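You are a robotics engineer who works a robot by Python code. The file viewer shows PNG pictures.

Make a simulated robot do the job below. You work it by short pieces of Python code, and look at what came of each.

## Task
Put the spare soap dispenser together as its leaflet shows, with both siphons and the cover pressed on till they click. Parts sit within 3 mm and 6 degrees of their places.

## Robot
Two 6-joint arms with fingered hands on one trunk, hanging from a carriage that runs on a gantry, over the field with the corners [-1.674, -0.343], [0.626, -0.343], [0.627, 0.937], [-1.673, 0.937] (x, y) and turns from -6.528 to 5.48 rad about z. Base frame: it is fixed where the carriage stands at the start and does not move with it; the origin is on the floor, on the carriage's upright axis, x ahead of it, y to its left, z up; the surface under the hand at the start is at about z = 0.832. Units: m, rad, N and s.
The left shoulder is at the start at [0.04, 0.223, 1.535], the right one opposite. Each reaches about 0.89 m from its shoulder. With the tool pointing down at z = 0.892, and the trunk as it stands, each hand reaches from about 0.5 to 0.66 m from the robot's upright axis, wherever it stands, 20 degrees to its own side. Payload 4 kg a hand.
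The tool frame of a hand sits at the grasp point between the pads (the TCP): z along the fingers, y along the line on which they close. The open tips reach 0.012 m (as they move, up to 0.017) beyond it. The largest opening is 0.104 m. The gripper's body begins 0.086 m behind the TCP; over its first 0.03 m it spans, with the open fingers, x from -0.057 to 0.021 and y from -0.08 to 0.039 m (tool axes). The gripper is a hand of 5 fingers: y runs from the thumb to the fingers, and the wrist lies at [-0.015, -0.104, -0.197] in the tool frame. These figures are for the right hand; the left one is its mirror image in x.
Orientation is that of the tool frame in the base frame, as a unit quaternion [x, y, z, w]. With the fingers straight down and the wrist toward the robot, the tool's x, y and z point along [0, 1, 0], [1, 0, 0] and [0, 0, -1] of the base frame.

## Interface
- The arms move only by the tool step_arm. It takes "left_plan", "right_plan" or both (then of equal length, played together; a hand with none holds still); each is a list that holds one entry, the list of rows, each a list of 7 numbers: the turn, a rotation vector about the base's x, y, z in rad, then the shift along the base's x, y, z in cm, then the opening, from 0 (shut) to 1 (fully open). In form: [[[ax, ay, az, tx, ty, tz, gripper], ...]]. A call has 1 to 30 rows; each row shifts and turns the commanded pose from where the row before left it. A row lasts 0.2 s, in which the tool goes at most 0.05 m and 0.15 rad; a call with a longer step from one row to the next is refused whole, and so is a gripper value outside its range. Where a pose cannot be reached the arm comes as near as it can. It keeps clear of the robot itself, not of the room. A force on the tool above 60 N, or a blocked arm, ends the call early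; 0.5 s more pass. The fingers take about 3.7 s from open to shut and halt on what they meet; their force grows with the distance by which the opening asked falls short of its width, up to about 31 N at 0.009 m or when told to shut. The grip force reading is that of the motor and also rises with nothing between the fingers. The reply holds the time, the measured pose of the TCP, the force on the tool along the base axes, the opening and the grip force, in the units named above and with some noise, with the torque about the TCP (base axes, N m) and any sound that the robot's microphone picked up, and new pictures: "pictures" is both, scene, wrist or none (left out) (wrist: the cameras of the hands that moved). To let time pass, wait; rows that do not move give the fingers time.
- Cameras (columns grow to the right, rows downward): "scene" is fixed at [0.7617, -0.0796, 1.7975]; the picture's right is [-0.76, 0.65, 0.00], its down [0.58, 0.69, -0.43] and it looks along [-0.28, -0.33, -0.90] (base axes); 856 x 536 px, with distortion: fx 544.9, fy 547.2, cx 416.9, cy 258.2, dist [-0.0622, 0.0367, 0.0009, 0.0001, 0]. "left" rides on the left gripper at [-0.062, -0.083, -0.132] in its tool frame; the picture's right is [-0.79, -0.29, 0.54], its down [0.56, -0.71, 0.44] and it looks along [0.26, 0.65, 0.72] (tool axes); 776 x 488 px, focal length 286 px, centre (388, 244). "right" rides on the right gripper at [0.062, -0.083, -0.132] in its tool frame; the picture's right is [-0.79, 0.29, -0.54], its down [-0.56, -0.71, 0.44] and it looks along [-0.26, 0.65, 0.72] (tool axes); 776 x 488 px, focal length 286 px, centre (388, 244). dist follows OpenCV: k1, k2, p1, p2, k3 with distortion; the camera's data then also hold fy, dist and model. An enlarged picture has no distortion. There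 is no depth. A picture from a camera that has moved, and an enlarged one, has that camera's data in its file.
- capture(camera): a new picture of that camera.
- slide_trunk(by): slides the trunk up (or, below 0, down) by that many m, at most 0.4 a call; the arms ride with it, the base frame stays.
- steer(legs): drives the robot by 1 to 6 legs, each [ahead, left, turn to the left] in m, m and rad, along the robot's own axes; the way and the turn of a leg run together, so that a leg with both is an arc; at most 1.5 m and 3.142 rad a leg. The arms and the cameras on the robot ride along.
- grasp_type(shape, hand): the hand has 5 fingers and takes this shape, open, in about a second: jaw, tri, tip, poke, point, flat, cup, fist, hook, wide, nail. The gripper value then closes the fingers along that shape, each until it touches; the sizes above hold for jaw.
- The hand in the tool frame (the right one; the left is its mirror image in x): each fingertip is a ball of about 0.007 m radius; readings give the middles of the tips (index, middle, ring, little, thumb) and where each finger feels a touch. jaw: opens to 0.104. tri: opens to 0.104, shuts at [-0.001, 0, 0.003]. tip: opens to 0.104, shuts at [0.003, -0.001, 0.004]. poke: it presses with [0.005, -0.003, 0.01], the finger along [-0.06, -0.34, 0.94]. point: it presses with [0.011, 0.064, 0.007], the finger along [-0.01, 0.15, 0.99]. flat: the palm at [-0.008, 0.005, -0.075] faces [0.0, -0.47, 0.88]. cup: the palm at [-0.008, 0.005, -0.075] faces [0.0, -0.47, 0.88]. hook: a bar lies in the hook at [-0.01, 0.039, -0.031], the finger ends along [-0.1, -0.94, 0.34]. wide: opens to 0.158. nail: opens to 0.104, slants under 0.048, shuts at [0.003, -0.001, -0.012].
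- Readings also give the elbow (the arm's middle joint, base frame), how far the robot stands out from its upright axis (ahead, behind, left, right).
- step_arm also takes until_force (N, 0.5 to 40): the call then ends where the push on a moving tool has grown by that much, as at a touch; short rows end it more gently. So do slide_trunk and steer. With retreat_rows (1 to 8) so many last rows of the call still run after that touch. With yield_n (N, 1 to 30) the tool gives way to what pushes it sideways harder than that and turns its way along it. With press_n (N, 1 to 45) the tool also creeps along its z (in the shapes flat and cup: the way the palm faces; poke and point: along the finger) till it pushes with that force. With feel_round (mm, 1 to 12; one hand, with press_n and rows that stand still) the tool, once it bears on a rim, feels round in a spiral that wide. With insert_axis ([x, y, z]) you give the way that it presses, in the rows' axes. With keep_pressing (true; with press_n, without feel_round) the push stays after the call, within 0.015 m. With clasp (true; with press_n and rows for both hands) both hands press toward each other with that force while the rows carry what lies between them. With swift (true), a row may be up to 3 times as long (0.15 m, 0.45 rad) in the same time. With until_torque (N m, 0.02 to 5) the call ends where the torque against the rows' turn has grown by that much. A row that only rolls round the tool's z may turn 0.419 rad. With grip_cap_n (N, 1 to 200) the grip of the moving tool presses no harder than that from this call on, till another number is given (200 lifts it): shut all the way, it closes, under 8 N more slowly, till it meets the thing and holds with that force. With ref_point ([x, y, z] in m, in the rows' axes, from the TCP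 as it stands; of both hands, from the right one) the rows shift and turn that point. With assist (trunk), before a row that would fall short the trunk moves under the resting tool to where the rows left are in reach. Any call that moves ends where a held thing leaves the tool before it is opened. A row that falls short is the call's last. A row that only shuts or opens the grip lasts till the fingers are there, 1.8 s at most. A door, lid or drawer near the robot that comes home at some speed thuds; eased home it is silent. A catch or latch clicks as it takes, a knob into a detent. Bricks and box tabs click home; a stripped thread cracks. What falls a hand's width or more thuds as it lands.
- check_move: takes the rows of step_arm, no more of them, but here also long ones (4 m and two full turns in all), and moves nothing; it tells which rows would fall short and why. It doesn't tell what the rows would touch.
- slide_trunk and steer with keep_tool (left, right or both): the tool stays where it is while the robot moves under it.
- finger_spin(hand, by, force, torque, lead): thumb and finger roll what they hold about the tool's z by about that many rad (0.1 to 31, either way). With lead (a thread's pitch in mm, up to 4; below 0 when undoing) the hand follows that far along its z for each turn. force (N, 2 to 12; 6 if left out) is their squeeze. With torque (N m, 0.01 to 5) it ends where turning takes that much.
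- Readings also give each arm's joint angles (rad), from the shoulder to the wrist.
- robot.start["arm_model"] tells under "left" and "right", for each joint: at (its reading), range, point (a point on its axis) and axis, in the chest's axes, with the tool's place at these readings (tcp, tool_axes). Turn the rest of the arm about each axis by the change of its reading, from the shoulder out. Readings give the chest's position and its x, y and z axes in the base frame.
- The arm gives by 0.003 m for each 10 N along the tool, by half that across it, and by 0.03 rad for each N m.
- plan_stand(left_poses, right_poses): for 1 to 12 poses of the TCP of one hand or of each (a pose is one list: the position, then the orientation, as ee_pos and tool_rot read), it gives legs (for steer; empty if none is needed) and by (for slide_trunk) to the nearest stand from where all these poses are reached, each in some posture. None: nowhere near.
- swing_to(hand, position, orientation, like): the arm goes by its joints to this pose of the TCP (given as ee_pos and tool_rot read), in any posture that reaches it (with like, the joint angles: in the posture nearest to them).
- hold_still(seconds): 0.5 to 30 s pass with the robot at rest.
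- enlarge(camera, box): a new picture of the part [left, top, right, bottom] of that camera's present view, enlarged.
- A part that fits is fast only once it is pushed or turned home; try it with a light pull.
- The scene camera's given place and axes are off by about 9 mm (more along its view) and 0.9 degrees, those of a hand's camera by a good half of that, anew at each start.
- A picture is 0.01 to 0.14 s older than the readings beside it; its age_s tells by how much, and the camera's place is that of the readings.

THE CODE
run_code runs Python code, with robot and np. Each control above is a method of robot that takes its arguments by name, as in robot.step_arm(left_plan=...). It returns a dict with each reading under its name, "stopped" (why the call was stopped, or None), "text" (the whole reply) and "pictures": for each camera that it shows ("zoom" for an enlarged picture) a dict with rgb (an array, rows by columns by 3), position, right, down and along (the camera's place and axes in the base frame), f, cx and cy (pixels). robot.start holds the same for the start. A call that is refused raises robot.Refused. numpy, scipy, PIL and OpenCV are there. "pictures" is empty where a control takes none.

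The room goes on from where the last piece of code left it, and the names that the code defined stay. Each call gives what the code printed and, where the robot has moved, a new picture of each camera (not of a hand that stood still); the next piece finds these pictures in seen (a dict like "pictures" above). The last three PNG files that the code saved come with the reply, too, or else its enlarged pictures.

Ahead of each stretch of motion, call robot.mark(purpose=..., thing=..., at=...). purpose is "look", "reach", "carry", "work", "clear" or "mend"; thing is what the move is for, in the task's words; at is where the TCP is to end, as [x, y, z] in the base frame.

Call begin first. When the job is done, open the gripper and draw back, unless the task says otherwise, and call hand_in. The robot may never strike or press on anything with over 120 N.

Request:
begin()

```text
The code runs in /workdir/runs/start0.
time_s: 0.0
left_ee_pos: [0.6172, -0.0806, 0.9806]
left_tool_rot: [0.707, 0.707, 0.001, 0.0]
left_force: [0.2, -0.5, 0.6]
left_torque: [-0.01, 0.0, -0.02]
left_grip_width: 0.1035
left_finger_force: 0.1
left_shape: jaw
left_fingertips: [[-0.0115, 0.0575, 0.0035], [0.01, 0.0592, 0.0043], [0.0304, 0.0595, -0.0001], [0.0559, 0.0551, -0.0178], [-0.0004, -0.059, 0.0011]]
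left_joint angles: [0.974, -0.384, 0.0, 0.049, 2.368, 0.534, -2.314]
left_elbow: [0.3224, 0.095, 1.3789]
right_ee_pos: [0.3168, -0.4123, 1.0845]
right_tool_rot: [0.707, 0.707, 0.0, -0.001]
right_force: [-0.1, 0.0, -0.1]
right_torque: [-0.02, 0.01, 0.0]
right_grip_width: 0.1037
right_finger_force: 0.0
right_shape: jaw
right_fingertips: [[0.0106, 0.0577, 0.0027], [-0.0101, 0.0592, 0.0042], [-0.031, 0.0587, -0.0003], [-0.0548, 0.0549, -0.0182], [-0.0001, -0.0587, 0.0021]]
right_joint angles: [-0.852, 1.089, 0.0, 2.182, 0.108, -0.648, 1.002]
right_elbow: [-0.0624, -0.5265, 1.4072]
trunk travel left (down, up): [-0.788, 0.012]
robot x, y, heading: [-0.0036, 0.0045, -0.002]
stands out: [0.694, 0.134, 0.295, 0.609]
chest position: [-0.0008, 0.0004, 1.5361]
chest axes: [[1.0, 0.0, 0.0], [0.0, 1.0, 0.0], [0.0, 0.0, 1.0]]
at 0 s; pictures: scene, right, left
```

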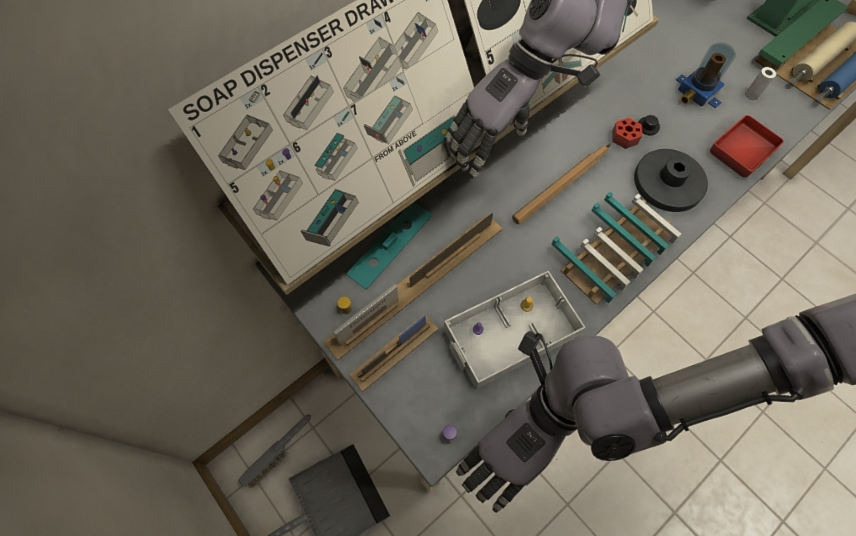

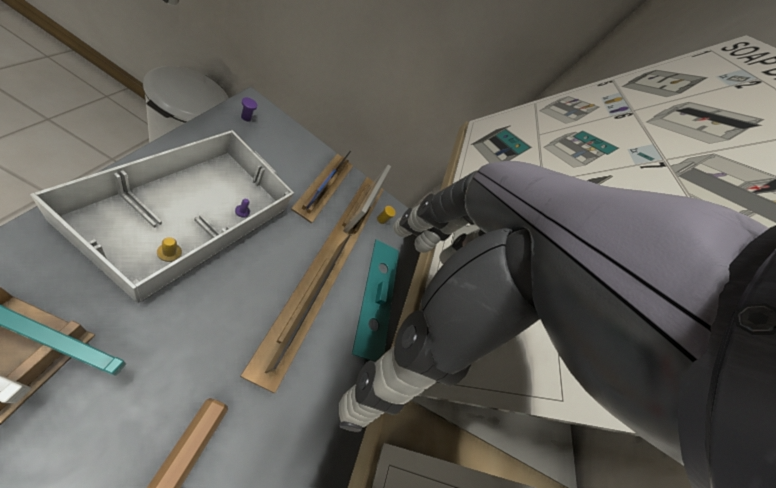

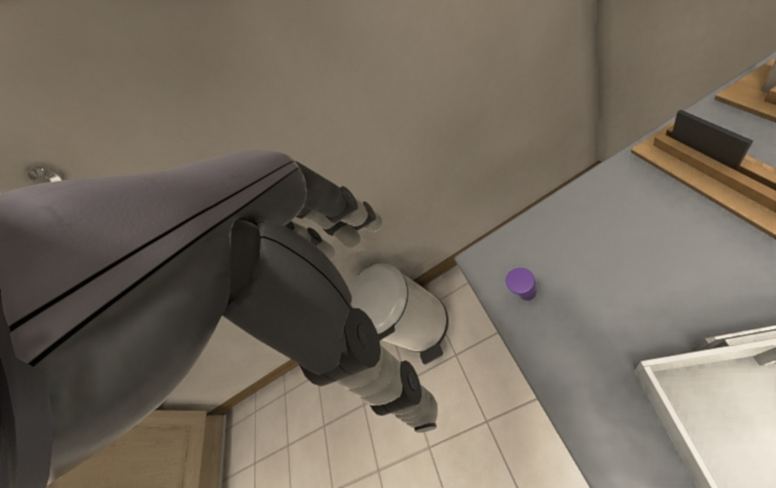

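```python
print(robot.start.keys())
print(robot.start['text'][:200])
print(robot.start['arm_model'])
r=robot.enlarge(camera='scene',box=[160,0,480,290])
print(r['text'], r['pictures']['zoom']['rgb'].shape)
print({k:v for k,v in r['pictures']['zoom'].items() if k!='rgb'})
print({k:v for k,v in robot.start['pictures']['scene'].items() if k!='rgb'})
```

```text
dict_keys(['stopped', 'text', 'time_s', 'left_ee_pos', 'left_tool_rot', 'left_force', 'left_torque', 'left_grip_width', 'left_finger_force', 'left_shape', 'left_fingertips', 'left_joint angles', 'left_elbow', 'right_ee_pos', 'right_tool_rot', 'right_force', 'right_torque', 'right_grip_width', 'right_finger_force', 'right_shape', 'right_fingertips', 'right_joint angles', 'right_elbow', 'trunk travel left (down, up)', 'robot x, y, heading', 'stands out', 'chest position', 'chest axes', 'pictures', 'arm_model'])
time_s: 0.0
left_ee_pos: [0.6172, -0.0806, 0.9806]
left_tool_rot: [0.707, 0.707, 0.001, 0.0]
left_force: [0.2, -0.5, 0.6]
left_torque: [-0.01, 0.0, -0.02]
left_grip_width: 0.1035
left_finger_force: 0.
{'left': {'at': [0.97337, -0.38397, 0.0, 0.04939, 2.36876, 0.5332, -2.31378], 'range': [[-1.15192, 2.96706], [-0.40143, 2.56563], [0.0, 0.0], [0.03491, 2.51327], [-2.86234, 2.86234], [-2.00713, 2.00713], [-3.00197, 3.00197]], 'point': [[0.04, 0.1524, 0.0], [0.04, 0.223, 0.0], [0.1191, 0.1843, -0.0538], [0.3208, 0.0941, -0.1544], [0.3834, 0.0566, -0.2277], [0.5133, -0.0644, -0.3563], [0.5464, -0.0643, -0.4002]], 'axis': [[0.0, -1.0, 0.0], [0.5625, 0.0, 0.8268], [0.0, 0.0, 0.0], [-0.3097, -0.9272, 0.2107], [-0.7934, 0.3741, 0.4801], [0.5876, 0.6767, 0.4437], [-0.6025, -0.0002, 0.7981]], 'slides': [False, False, False, False, False, False, False], 'tcp': [0.6179, -0.0793, -0.5534], 'tool_axes': [[-0.0004, 1.0, 0.0],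 [1.0, 0.0004, 0.0008], [0.0008, 0.0, -1.0]]}, 'right': {'at': [-0.85137, 1.08874, 0.0, 2.18096, 0.10856, -0.64682, 1.00095], 'range': [[-1.15192, 2.96706], [-0.40143, 2.56563], [0.0, 0.0], [0.03491, 2.51327], [-2.86234, 2.86234], [-2.00713, 2.00713], [-3.00197, 3.00197]], 'point': [[0.04, -0.1523, 0.0], [0.04, -0.223, 0.0], [0.004, -0.3145, -0.0315], [-0.0601, -0.5279, -0.1279], [0.0159, -0.4997, -0.1921], [0.2133, -0.4268, -0.2531], [0.2464, -0.4268, -0.2971]], 'axis': [[0.0, -1.0, 0.0], [-0.6589, 0.0, 0.7522], [0.0, 0.0, 0.0], [0.6665, -0.4636, 0.5838], [0.7398, 0.5077, -0.4415], [0.6725, -0.5395, 0.5066], [0.6018, 0.0003, -0.7986]], 'slides': [False, False, False, False, False, False, False], 'tcp': [0.3178, -0.4118, -0.4504], 'tool_axes': [[-0.0002, 1.0, 0.0003], [1.0, 0.0002, 0.0], [0.0, 0.0003, -1.0]]}}
1.82 times; it has an f, cx and cy of its own (537, 856, 3)
{'position': array([ 0.7617, -0.0796,  1.7975]), 'right': array([-0.7618,  0.6478,  0.    ]), 'down': array([ 0.5848,  0.6878, -0.4301]), 'along': array([-0.2786, -0.3277, -0.9028]), 'f': 990.9, 'cx': 608.6, 'cy': 478.4, 'age_s': 0.041}
{'position': array([ 0.7617, -0.0796,  1.7975]), 'right': array([-0.7618,  0.6478,  0.    ]), 'down': array([ 0.5848,  0.6878, -0.4301]), 'along': array([-0.2786, -0.3277, -0.9028]), 'f': 544.9, 'cx': 416.9, 'cy': 258.2, 'fy': 547.2, 'dist': array([-0.0622,  0.0367,  0.0009,  0.0001,  0.    ]), 'model': 'radial', 'age_s': 0.041}
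at 0 s; pictures: 002_zoom.png
```

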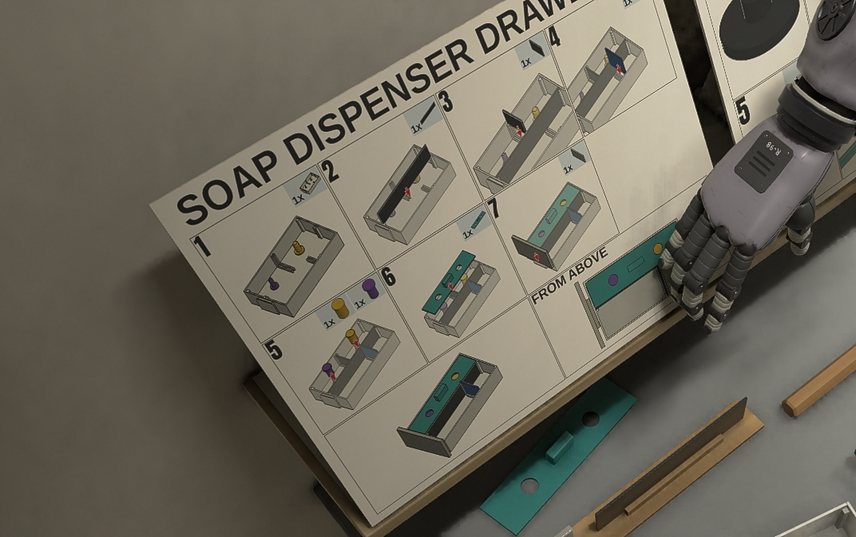

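```python
from PIL import Image
import cv2
Z={}
def zoom(cam,box,name=None):
    r=robot.enlarge(camera=cam,box=list(box))
    p=r['pictures']['zoom']
    if name:
        Z[name]=p
        Image.fromarray(p['rgb']).save(name+'.png')
    return p
zoom('scene',[190,85,334,175],'s1')
zoom('scene',[260,45,404,135],'s2')
zoom('scene',[320,0,464,100],'s3')
```

```text
at 0 s; pictures: s1.png, s2.png, s3.png
```

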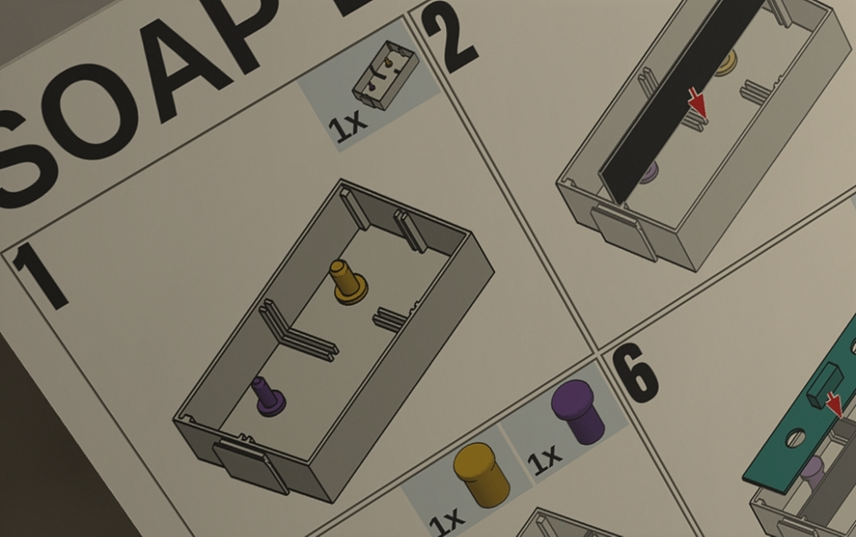

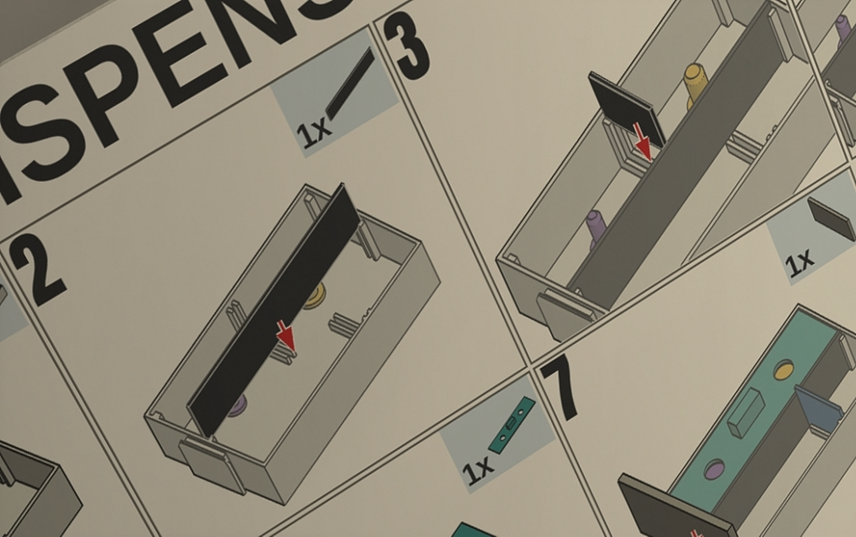

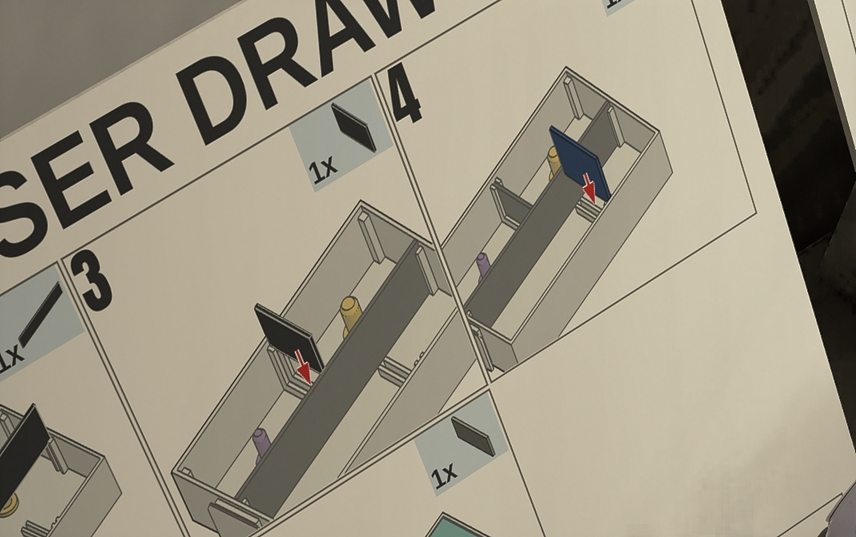

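```python
zoom('scene',[225,135,369,225],'s5')
zoom('scene',[300,70,460,185],'s6')
zoom('scene',[290,110,470,250],'s7')
```

```text
at 0 s; pictures: s5.png, s6.png, s7.png
```

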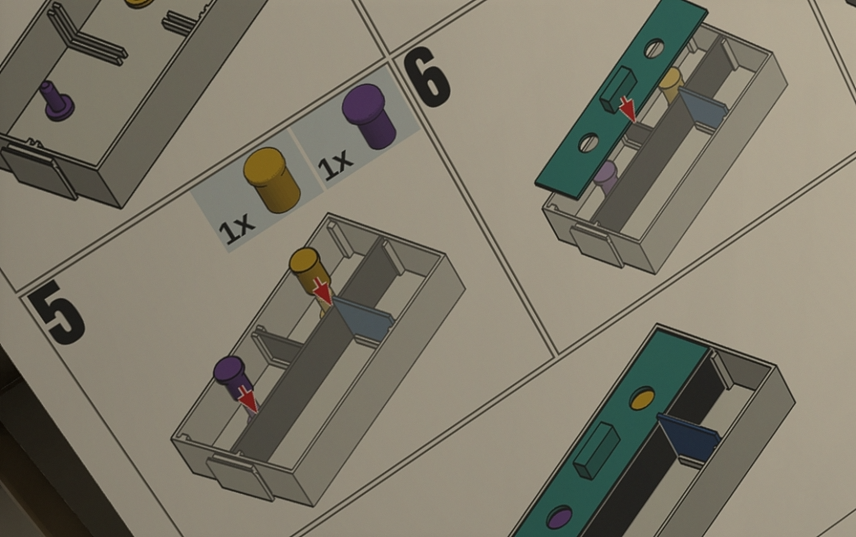

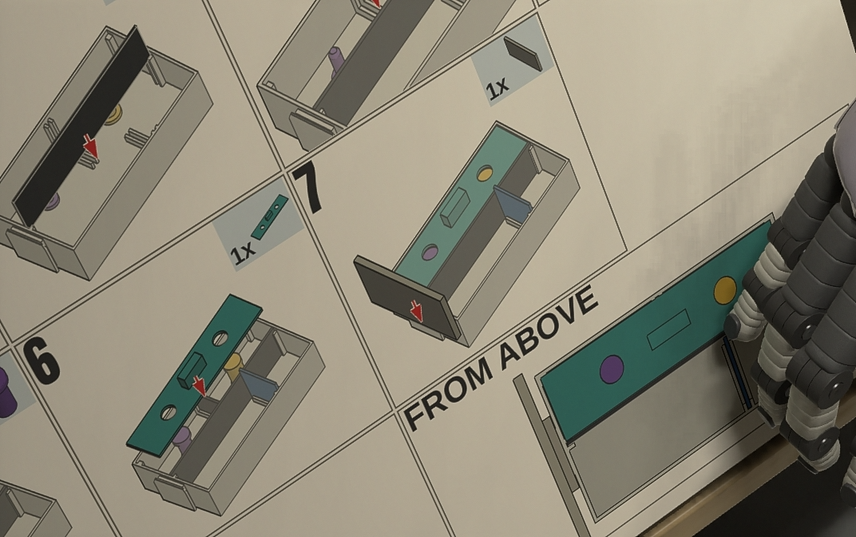

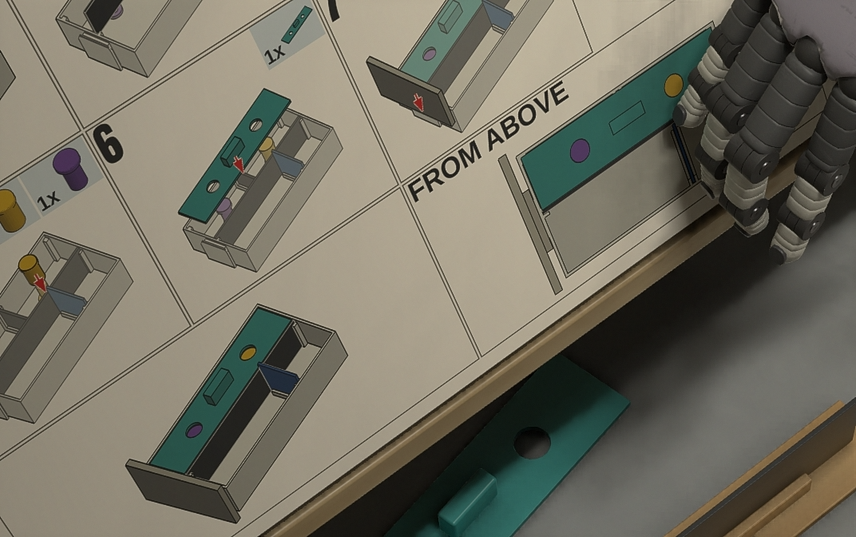

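```python
zoom('scene',[425,265,615,395],'t1')
zoom('scene',[315,270,455,395],'t2')
zoom('scene',[335,190,515,310],'t3')
```

```text
at 0 s; pictures: t1.png, t2.png, t3.png
```

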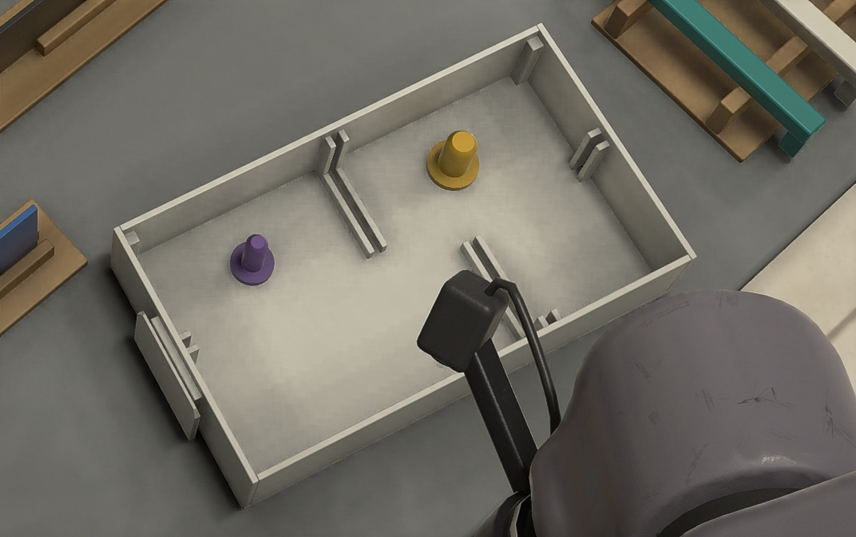

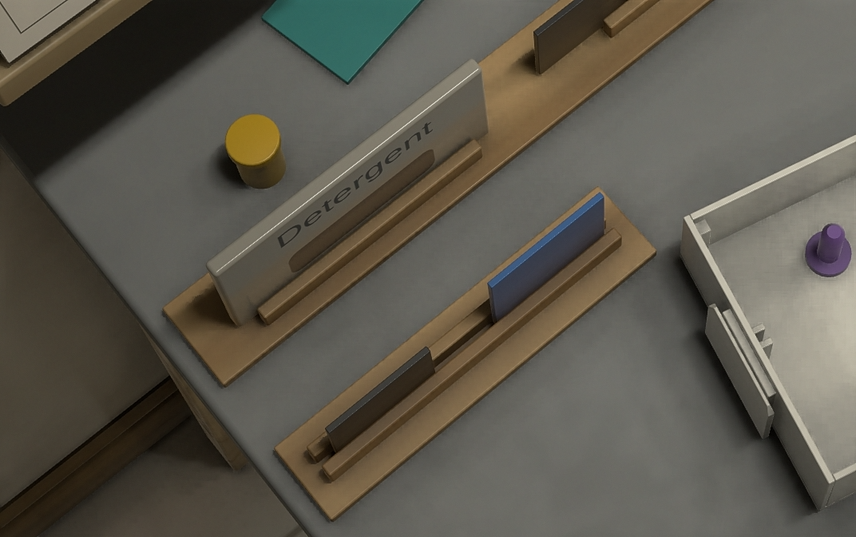

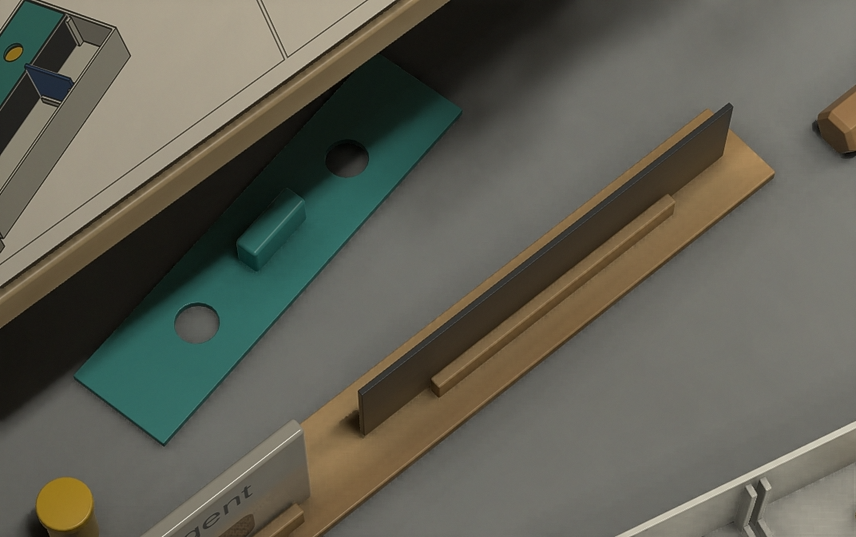

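```python
zoom('right',[20,115,310,310],'r1')
zoom('right',[270,130,430,250],'r2')
zoom('right',[220,200,450,400],'r3')
```

```text
at 0 s; pictures: r1.png, r2.png, r3.png
```

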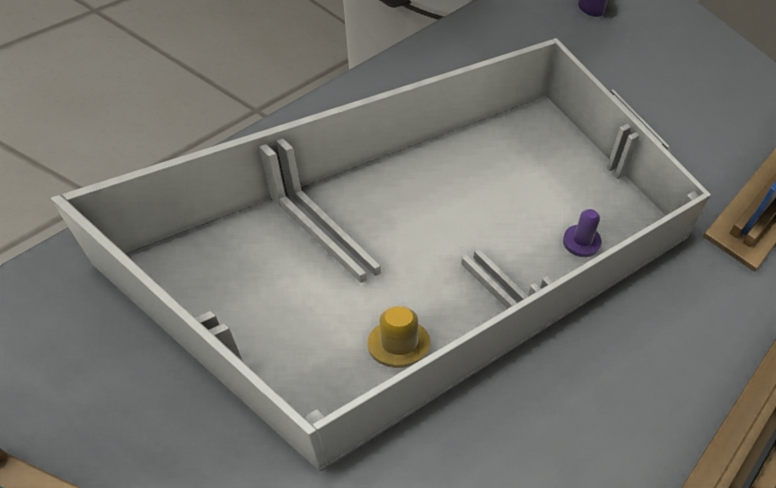

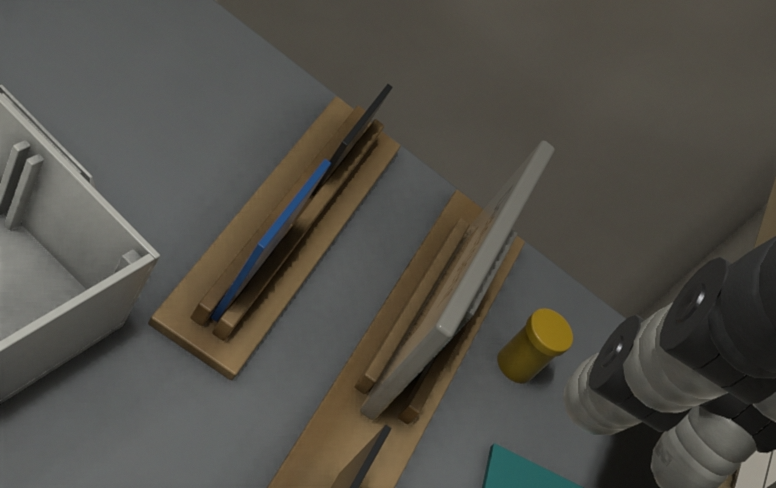

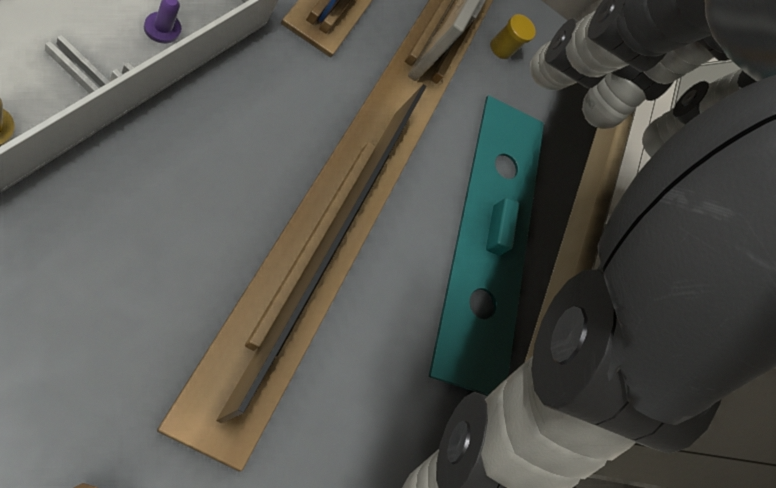

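```python
zoom('left',[600,300,776,488],'l1')
zoom('left',[600,40,776,240],'l2')
zoom('left',[450,230,590,330],'l3')
```

```text
at 0 s; pictures: l1.png, l2.png, l3.png
```

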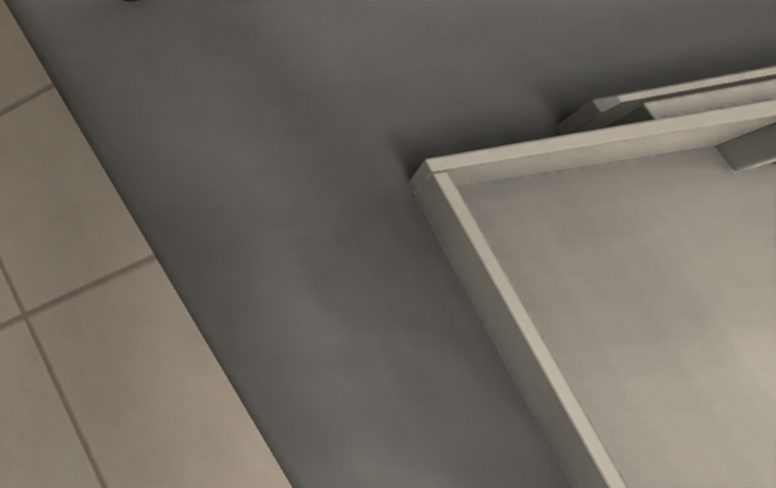

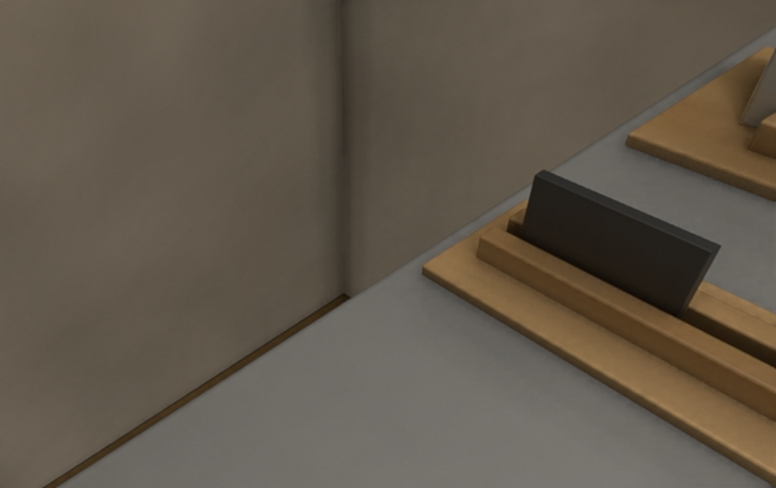

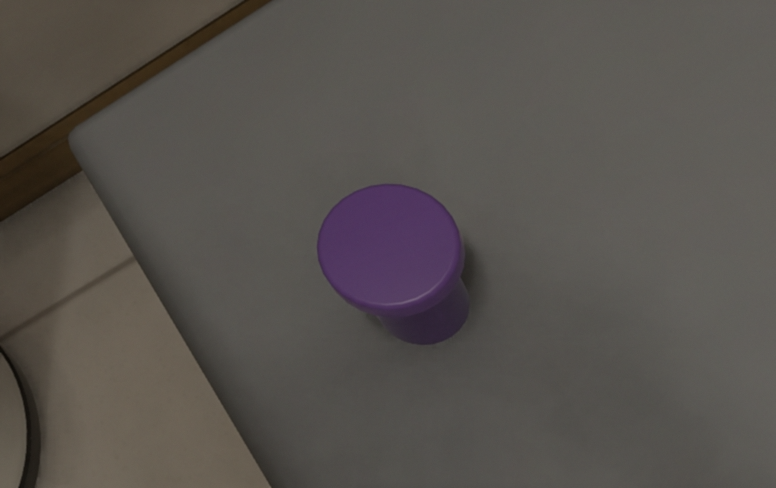

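```python
from scipy.spatial.transform import Rotation as Rot
from scipy.optimize import least_squares
np.set_printoptions(precision=4,suppress=True,linewidth=150)
def ray(p,uv):
    d=p['along']+p['right']*(uv[0]-p['cx'])/p['f']+p['down']*(uv[1]-p['cy'])/p.get('fy',p['f'])
    return np.array(p['position']),d/np.linalg.norm(d)
def onz(p,uv,z):
    o,d=ray(p,uv); return o+d*(z-o[2])/d[2]
def tri(obs):
    A=np.zeros((3,3));b=np.zeros(3);R=[]
    for p,uv in obs:
        o,d=ray(p,uv);M=np.eye(3)-np.outer(d,d);A+=M;b+=M@o;R.append((o,M))
    x=np.linalg.solve(A,b)
    return x,[round(float(np.linalg.norm(M@(x-o)))*1000,1) for o,M in R]
for k in ['t1','r1','l1','l2','r2']: print(k,{a:b for a,b in Z[k].items() if a!='rgb'})
for n,a,b in [('A',(114,229),(710,194)),('B',(541,24),(316,431)),('C',(696,256),(53,199)),('D',(251,483),(556,39)),('yp',(462,141),(398,316)),('pp',(257,241),(589,214))]:
    print(n,*tri([(Z['t1'],a),(Z['r1'],b)]))
print(tri([(Z['t1'],(251,483)),(Z['l1'],(426,159))]))
print(tri([(Z['r1'],(556,39)),(Z['l1'],(426,159))]))
for n,k,uv in [('cover','t3',(74,377)),('cover','t3',(164,443)),('cover','t3',(462,112)),('yel','t2',(263,168)),('stand','t3',(775,175)),('st','t2',(226,385)),('st2','t2',(332,519)),('st2','t2',(656,254))]:
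    print(n,onz(Z[k],uv,0.832))
print(onz(Z['l3'],(425,305),0.832))
```

```text
t1 {'position': array([ 0.7617, -0.0796,  1.7975]), 'right': array([-0.7618,  0.6478,  0.    ]), 'down': array([ 0.5848,  0.6878, -0.4301]), 'along': array([-0.2786, -0.3277, -0.9028]), 'f': 2236.6, 'cx': 0.5, 'cy': -28.0, 'age_s': 0.041}
r1 {'position': array([ 0.2348, -0.3509,  1.2158]), 'right': array([ 0.2886, -0.7895,  0.5416]), 'down': array([-0.7059, -0.5577, -0.4367]), 'along': array([ 0.6468, -0.2563, -0.7183]), 'f': 715.5, 'cx': 946.1, 'cy': 322.8, 'age_s': 0.03}
l1 {'position': array([ 0.5353, -0.1409,  1.1117]), 'right': array([-0.2869, -0.7892, -0.5431]), 'down': array([-0.7056,  0.5575, -0.4375]), 'along': array([ 0.648 ,  0.2577, -0.7168]), 'f': 742.1, 'cx': -231.1, 'cy': -145.4, 'age_s': 0.044}
l2 {'position': array([ 0.5353, -0.1409,  1.1117]), 'right': array([-0.2869, -0.7892, -0.5431]), 'down': array([-0.7056,  0.5575, -0.4375]), 'along': array([ 0.648 ,  0.2577, -0.7168]), 'f': 697.6, 'cx': -170.7, 'cy': 497.8, 'age_s': 0.044}
r2 {'position': array([ 0.2348, -0.3509,  1.2158]), 'right': array([ 0.2886, -0.7895,  0.5416]), 'down': array([-0.7059, -0.5577, -0.4367]), 'along': array([ 0.6468, -0.2563, -0.7183]), 'f': 1162.6, 'cx': 542.5, 'cy': 463.6, 'age_s': 0.03}
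A [ 0.5198 -0.2986  0.8678] [8.5, 8.5]
B [ 0.3093 -0.2451  0.8673] [9.0, 9.0]
C [ 0.3386 -0.1237  0.8654] [8.7, 8.7]
D [ 0.5513 -0.1785  0.8661] [8.7, 8.7]
yp [ 0.3702 -0.2299  0.8524] [8.0, 8.0]
pp [ 0.472  -0.256   0.8522] [7.9, 7.9]
(array([ 0.5526, -0.1716,  0.8915]), [3.3, 3.3])
(array([ 0.5562, -0.1821,  0.862 ]), [3.3, 3.3])
cover [ 0.5906 -0.4927  0.832 ]
cover [ 0.5799 -0.4433  0.832 ]
cover [ 0.3761 -0.4835  0.832 ]
yel [ 0.6335 -0.4352  0.832 ]
stand [ 0.2903 -0.3677  0.832 ]
st [ 0.7039 -0.3681  0.832 ]
st2 [ 0.7044 -0.295   0.832 ]
st2 [ 0.5282 -0.2941  0.832 ]
[ 0.6381 -0.1497  0.832 ]
at 0 s; pictures: none, as the robot has not moved
```

```python
import time
SZ={'scene':(856,536),'left':(776,488),'right':(776,488)}
F0={'scene':544.9,'left':286.,'right':286.}
def mosaic(cam,box,s=5.0):
    W,H=SZ[cam]
    tw,th=W/s/1.08,H/s/1.08
    nx=max(1,int(np.ceil((box[2]-box[0])/tw)));ny=max(1,int(np.ceil((box[3]-box[1])/th)))
    xs=np.linspace(box[0],box[2],nx+1);ys=np.linspace(box[1],box[3],ny+1)
    T=[]
    for i in range(nx):
        for j in range(ny):
            T.append(robot.enlarge(camera=cam,box=[int(np.floor(xs[i])),int(np.floor(ys[j])),int(np.ceil(xs[i+1])),int(np.ceil(ys[j+1]))])['pictures']['zoom'])
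    f=F0[cam]*s
    x0=min((0-t['cx'])/t['f'] for t in T);x1=max((t['rgb'].shape[1]-t['cx'])/t['f'] for t in T)
    y0=min((0-t['cy'])/t['f'] for t in T);y1=max((t['rgb'].shape[0]-t['cy'])/t['f'] for t in T)
    cx,cy=-x0*f,-y0*f;w,h=int((x1-x0)*f),int((y1-y0)*f)
    acc=np.zeros((h,w,3),np.float32);wt=np.zeros((h,w),np.float32)
    for t in T:
        k=f/t['f'];M=np.array([[k,0,cx-k*t['cx']],[0,k,cy-k*t['cy']]])
        hh,ww=t['rgb'].shape[:2]
        m=np.minimum(np.minimum(np.arange(ww),np.arange(ww)[::-1])[None,:],np.minimum(np.arange(hh),np.arange(hh)[::-1])[:,None]).clip(0,25).astype(np.float32)
        mw=cv2.warpAffine(m,M,(w,h))
        acc+=cv2.warpAffine(t['rgb'].astype(np.float32),M,(w,h),flags=cv2.INTER_CUBIC,borderMode=cv2.BORDER_REPLICATE)*mw[...,None];wt+=mw
    img=(acc/np.maximum(wt,1e-6)[...,None]).clip(0,255).astype(np.uint8)
    p={k:np.mean([t[k] for t in T],0) for k in ['position','right','down','along']}
    p.update(rgb=img,f=f,cx=cx,cy=cy,cam=cam,sd=np.std([t['position'] for t in T],0),n=len(T))
    return p
V={}
t=time.time()
V['S0']=mosaic('scene',[290,185,610,460],5.5);print(time.time()-t,V['S0']['rgb'].shape,V['S0']['n'])
V['R0']=mosaic('right',[20,80,490,440],5);print(time.time()-t,V['R0']['rgb'].shape,V['R0']['n'],V['R0']['sd'])
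V['L0']=mosaic('left',[300,40,776,488],4);print(time.time()-t,V['L0']['rgb'].shape,V['L0']['n'],V['L0']['sd'])
for k in V: Image.fromarray(V[k]['rgb']).save(k+'.png')
r=robot.capture(camera='right');print(r['text'],r.keys())
```

```text
12.412906885147095 (1524, 1802, 3) 12
24.20678949356079 (1800, 2476, 3) 16 [0. 0. 0.]
32.82028818130493 (1792, 1942, 3) 12 [0. 0. 0.]
taken dict_keys(['stopped', 'text', 'taken', 'pictures'])
at 0 s; pictures: S0.png, L0.png
```

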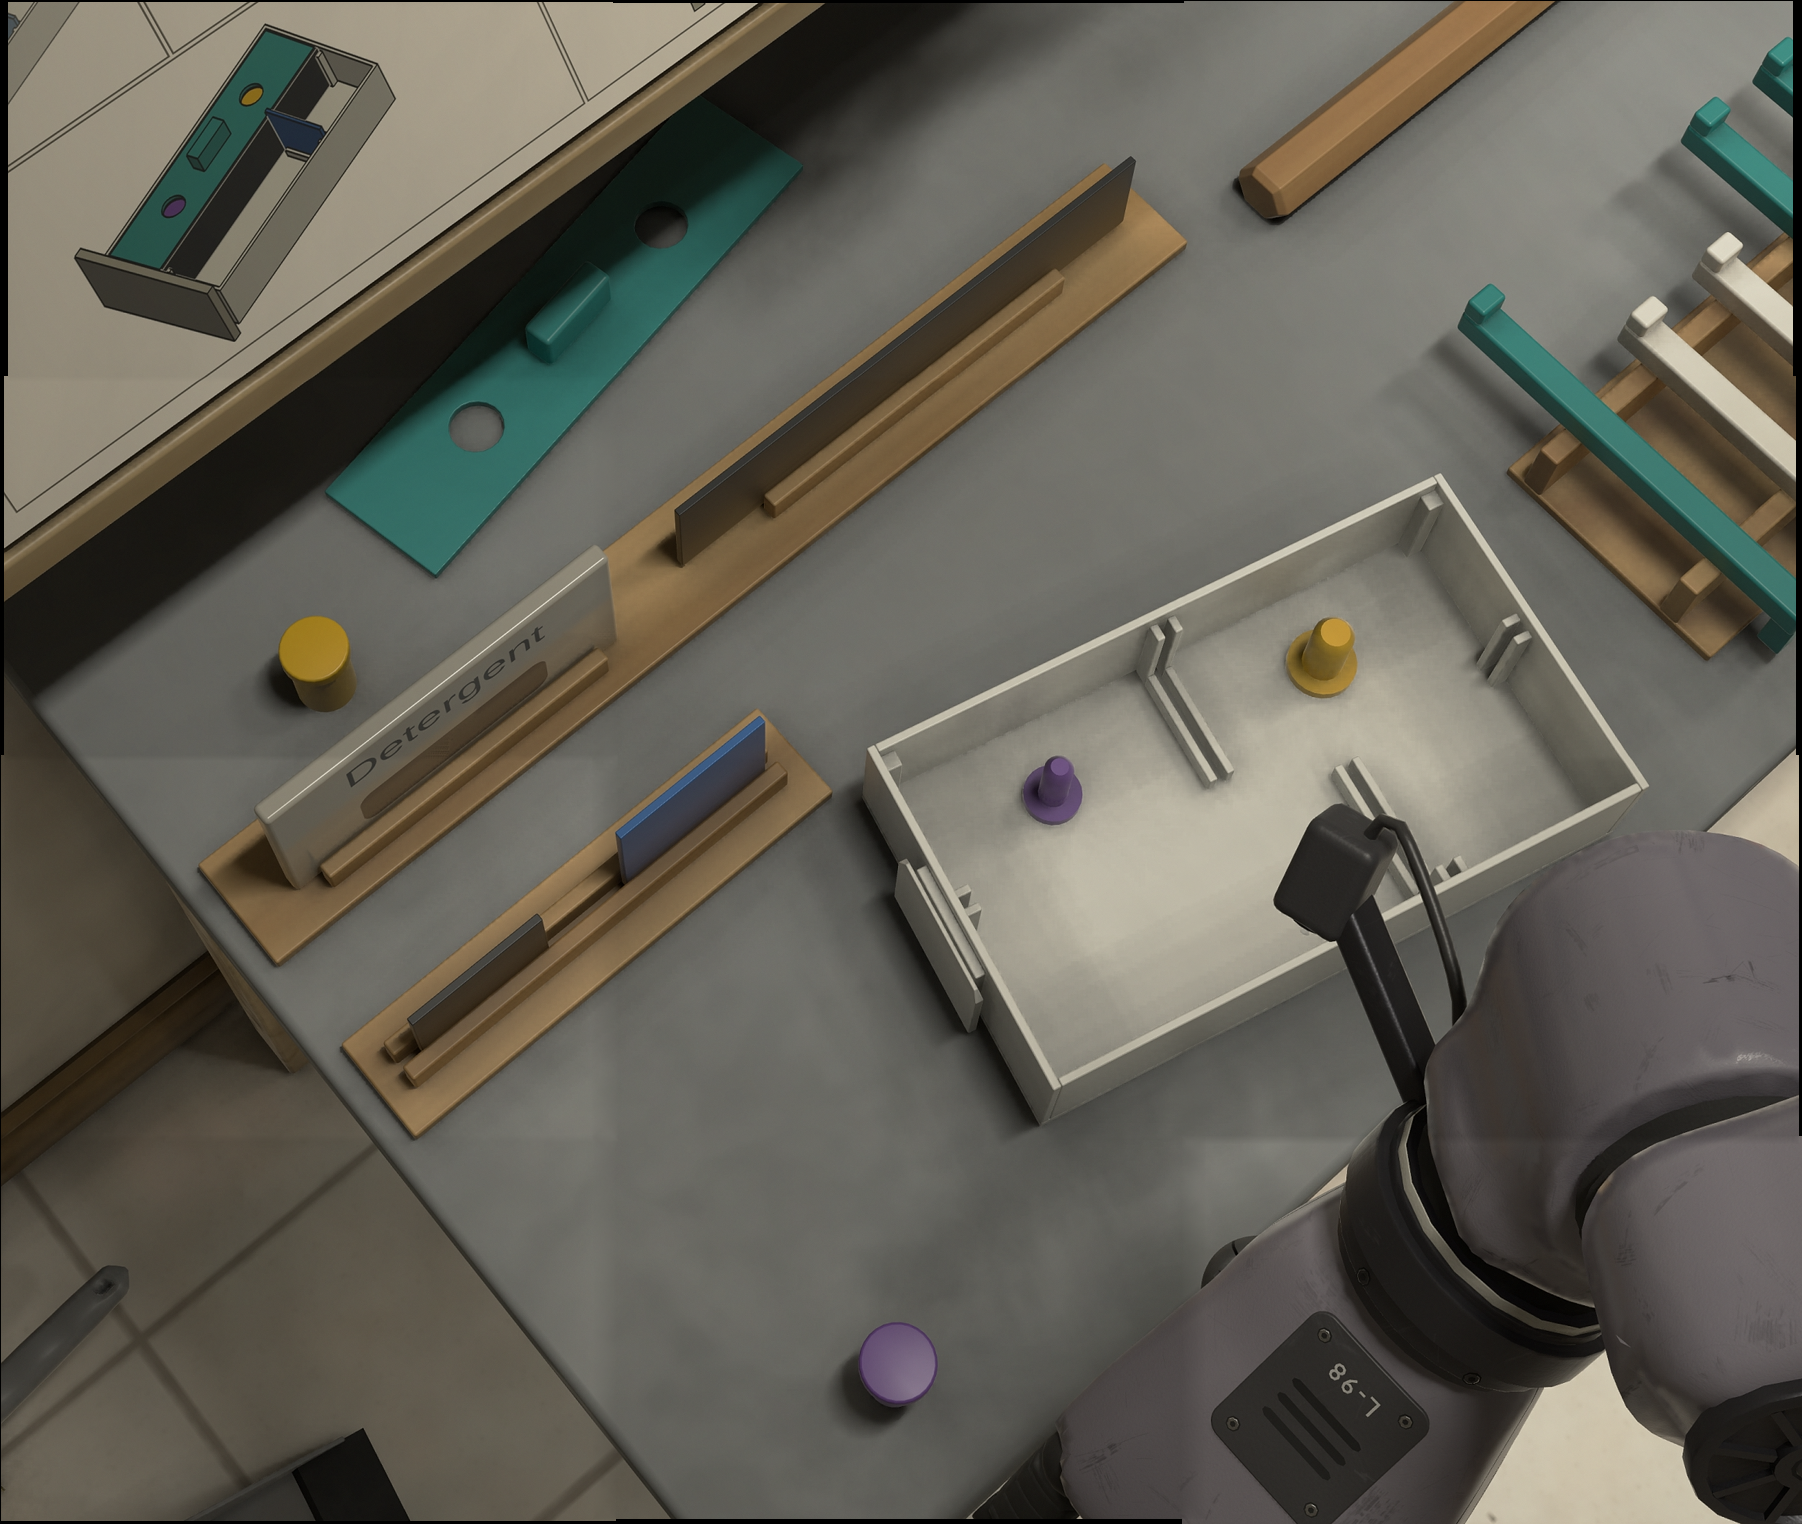

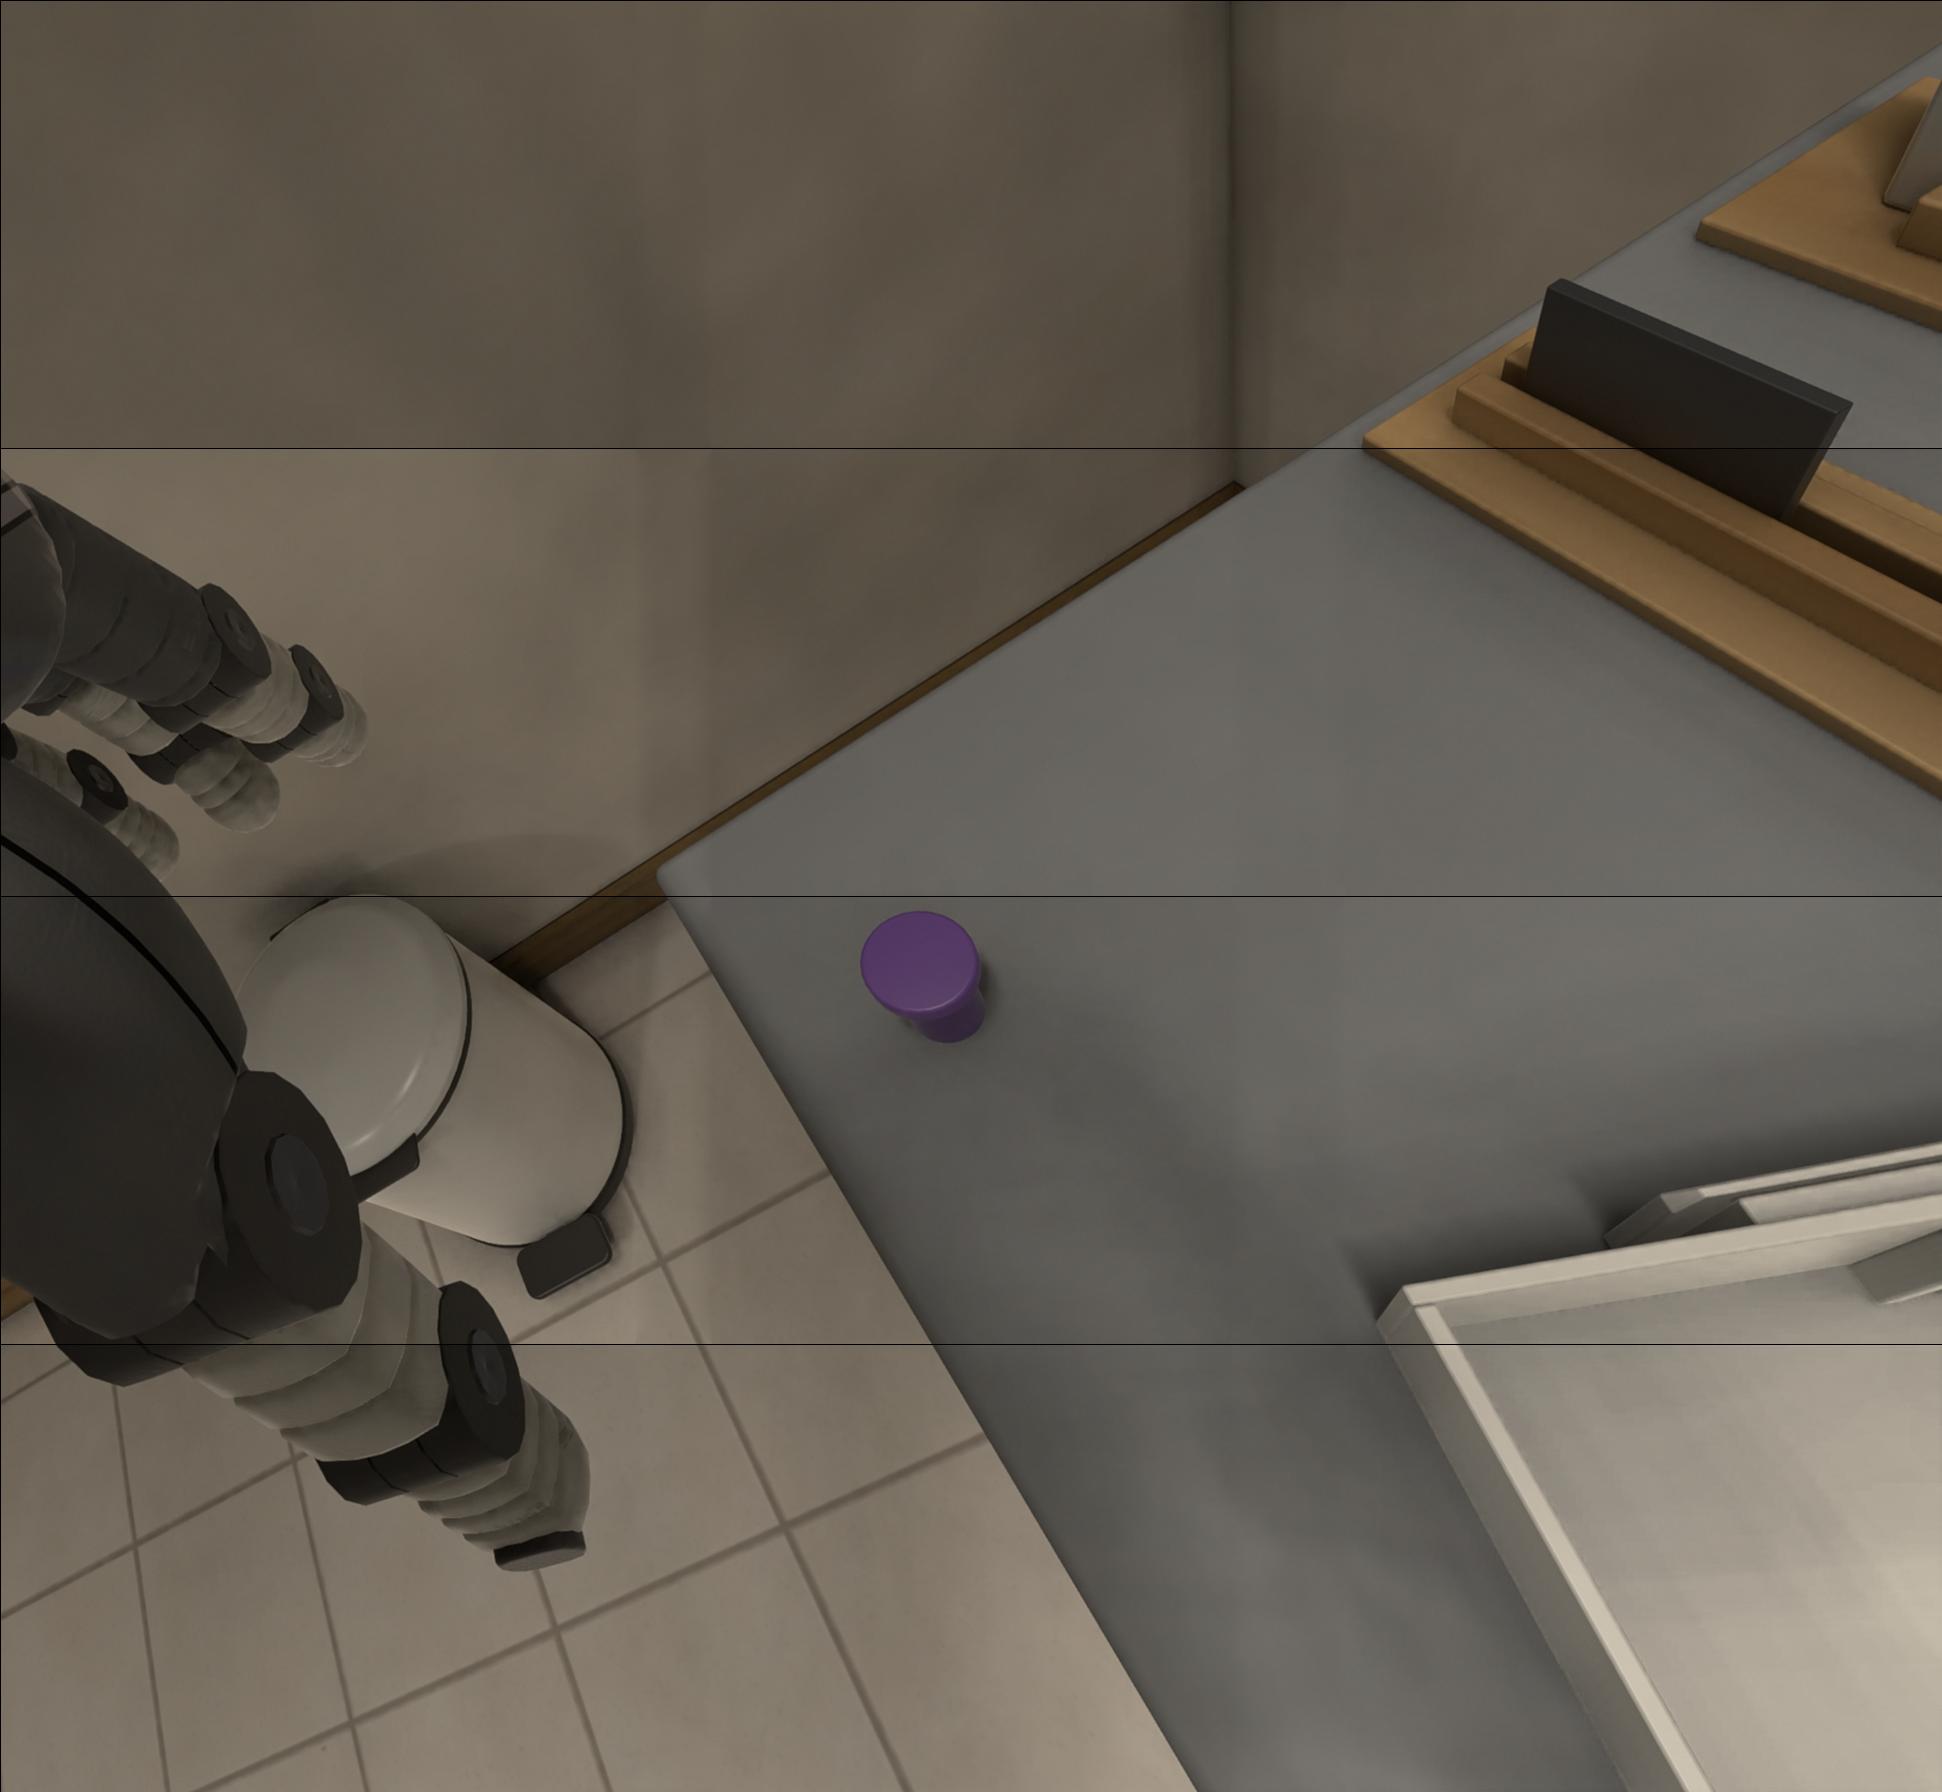

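```python
Image.fromarray(V['R0']['rgb'][:1650,:2150]).save('R0.jpg',quality=90)
import os;print(os.getcwd())
```

```text
/workdir/runs/start0
at 0 s; pictures: none, as the robot has not moved
```

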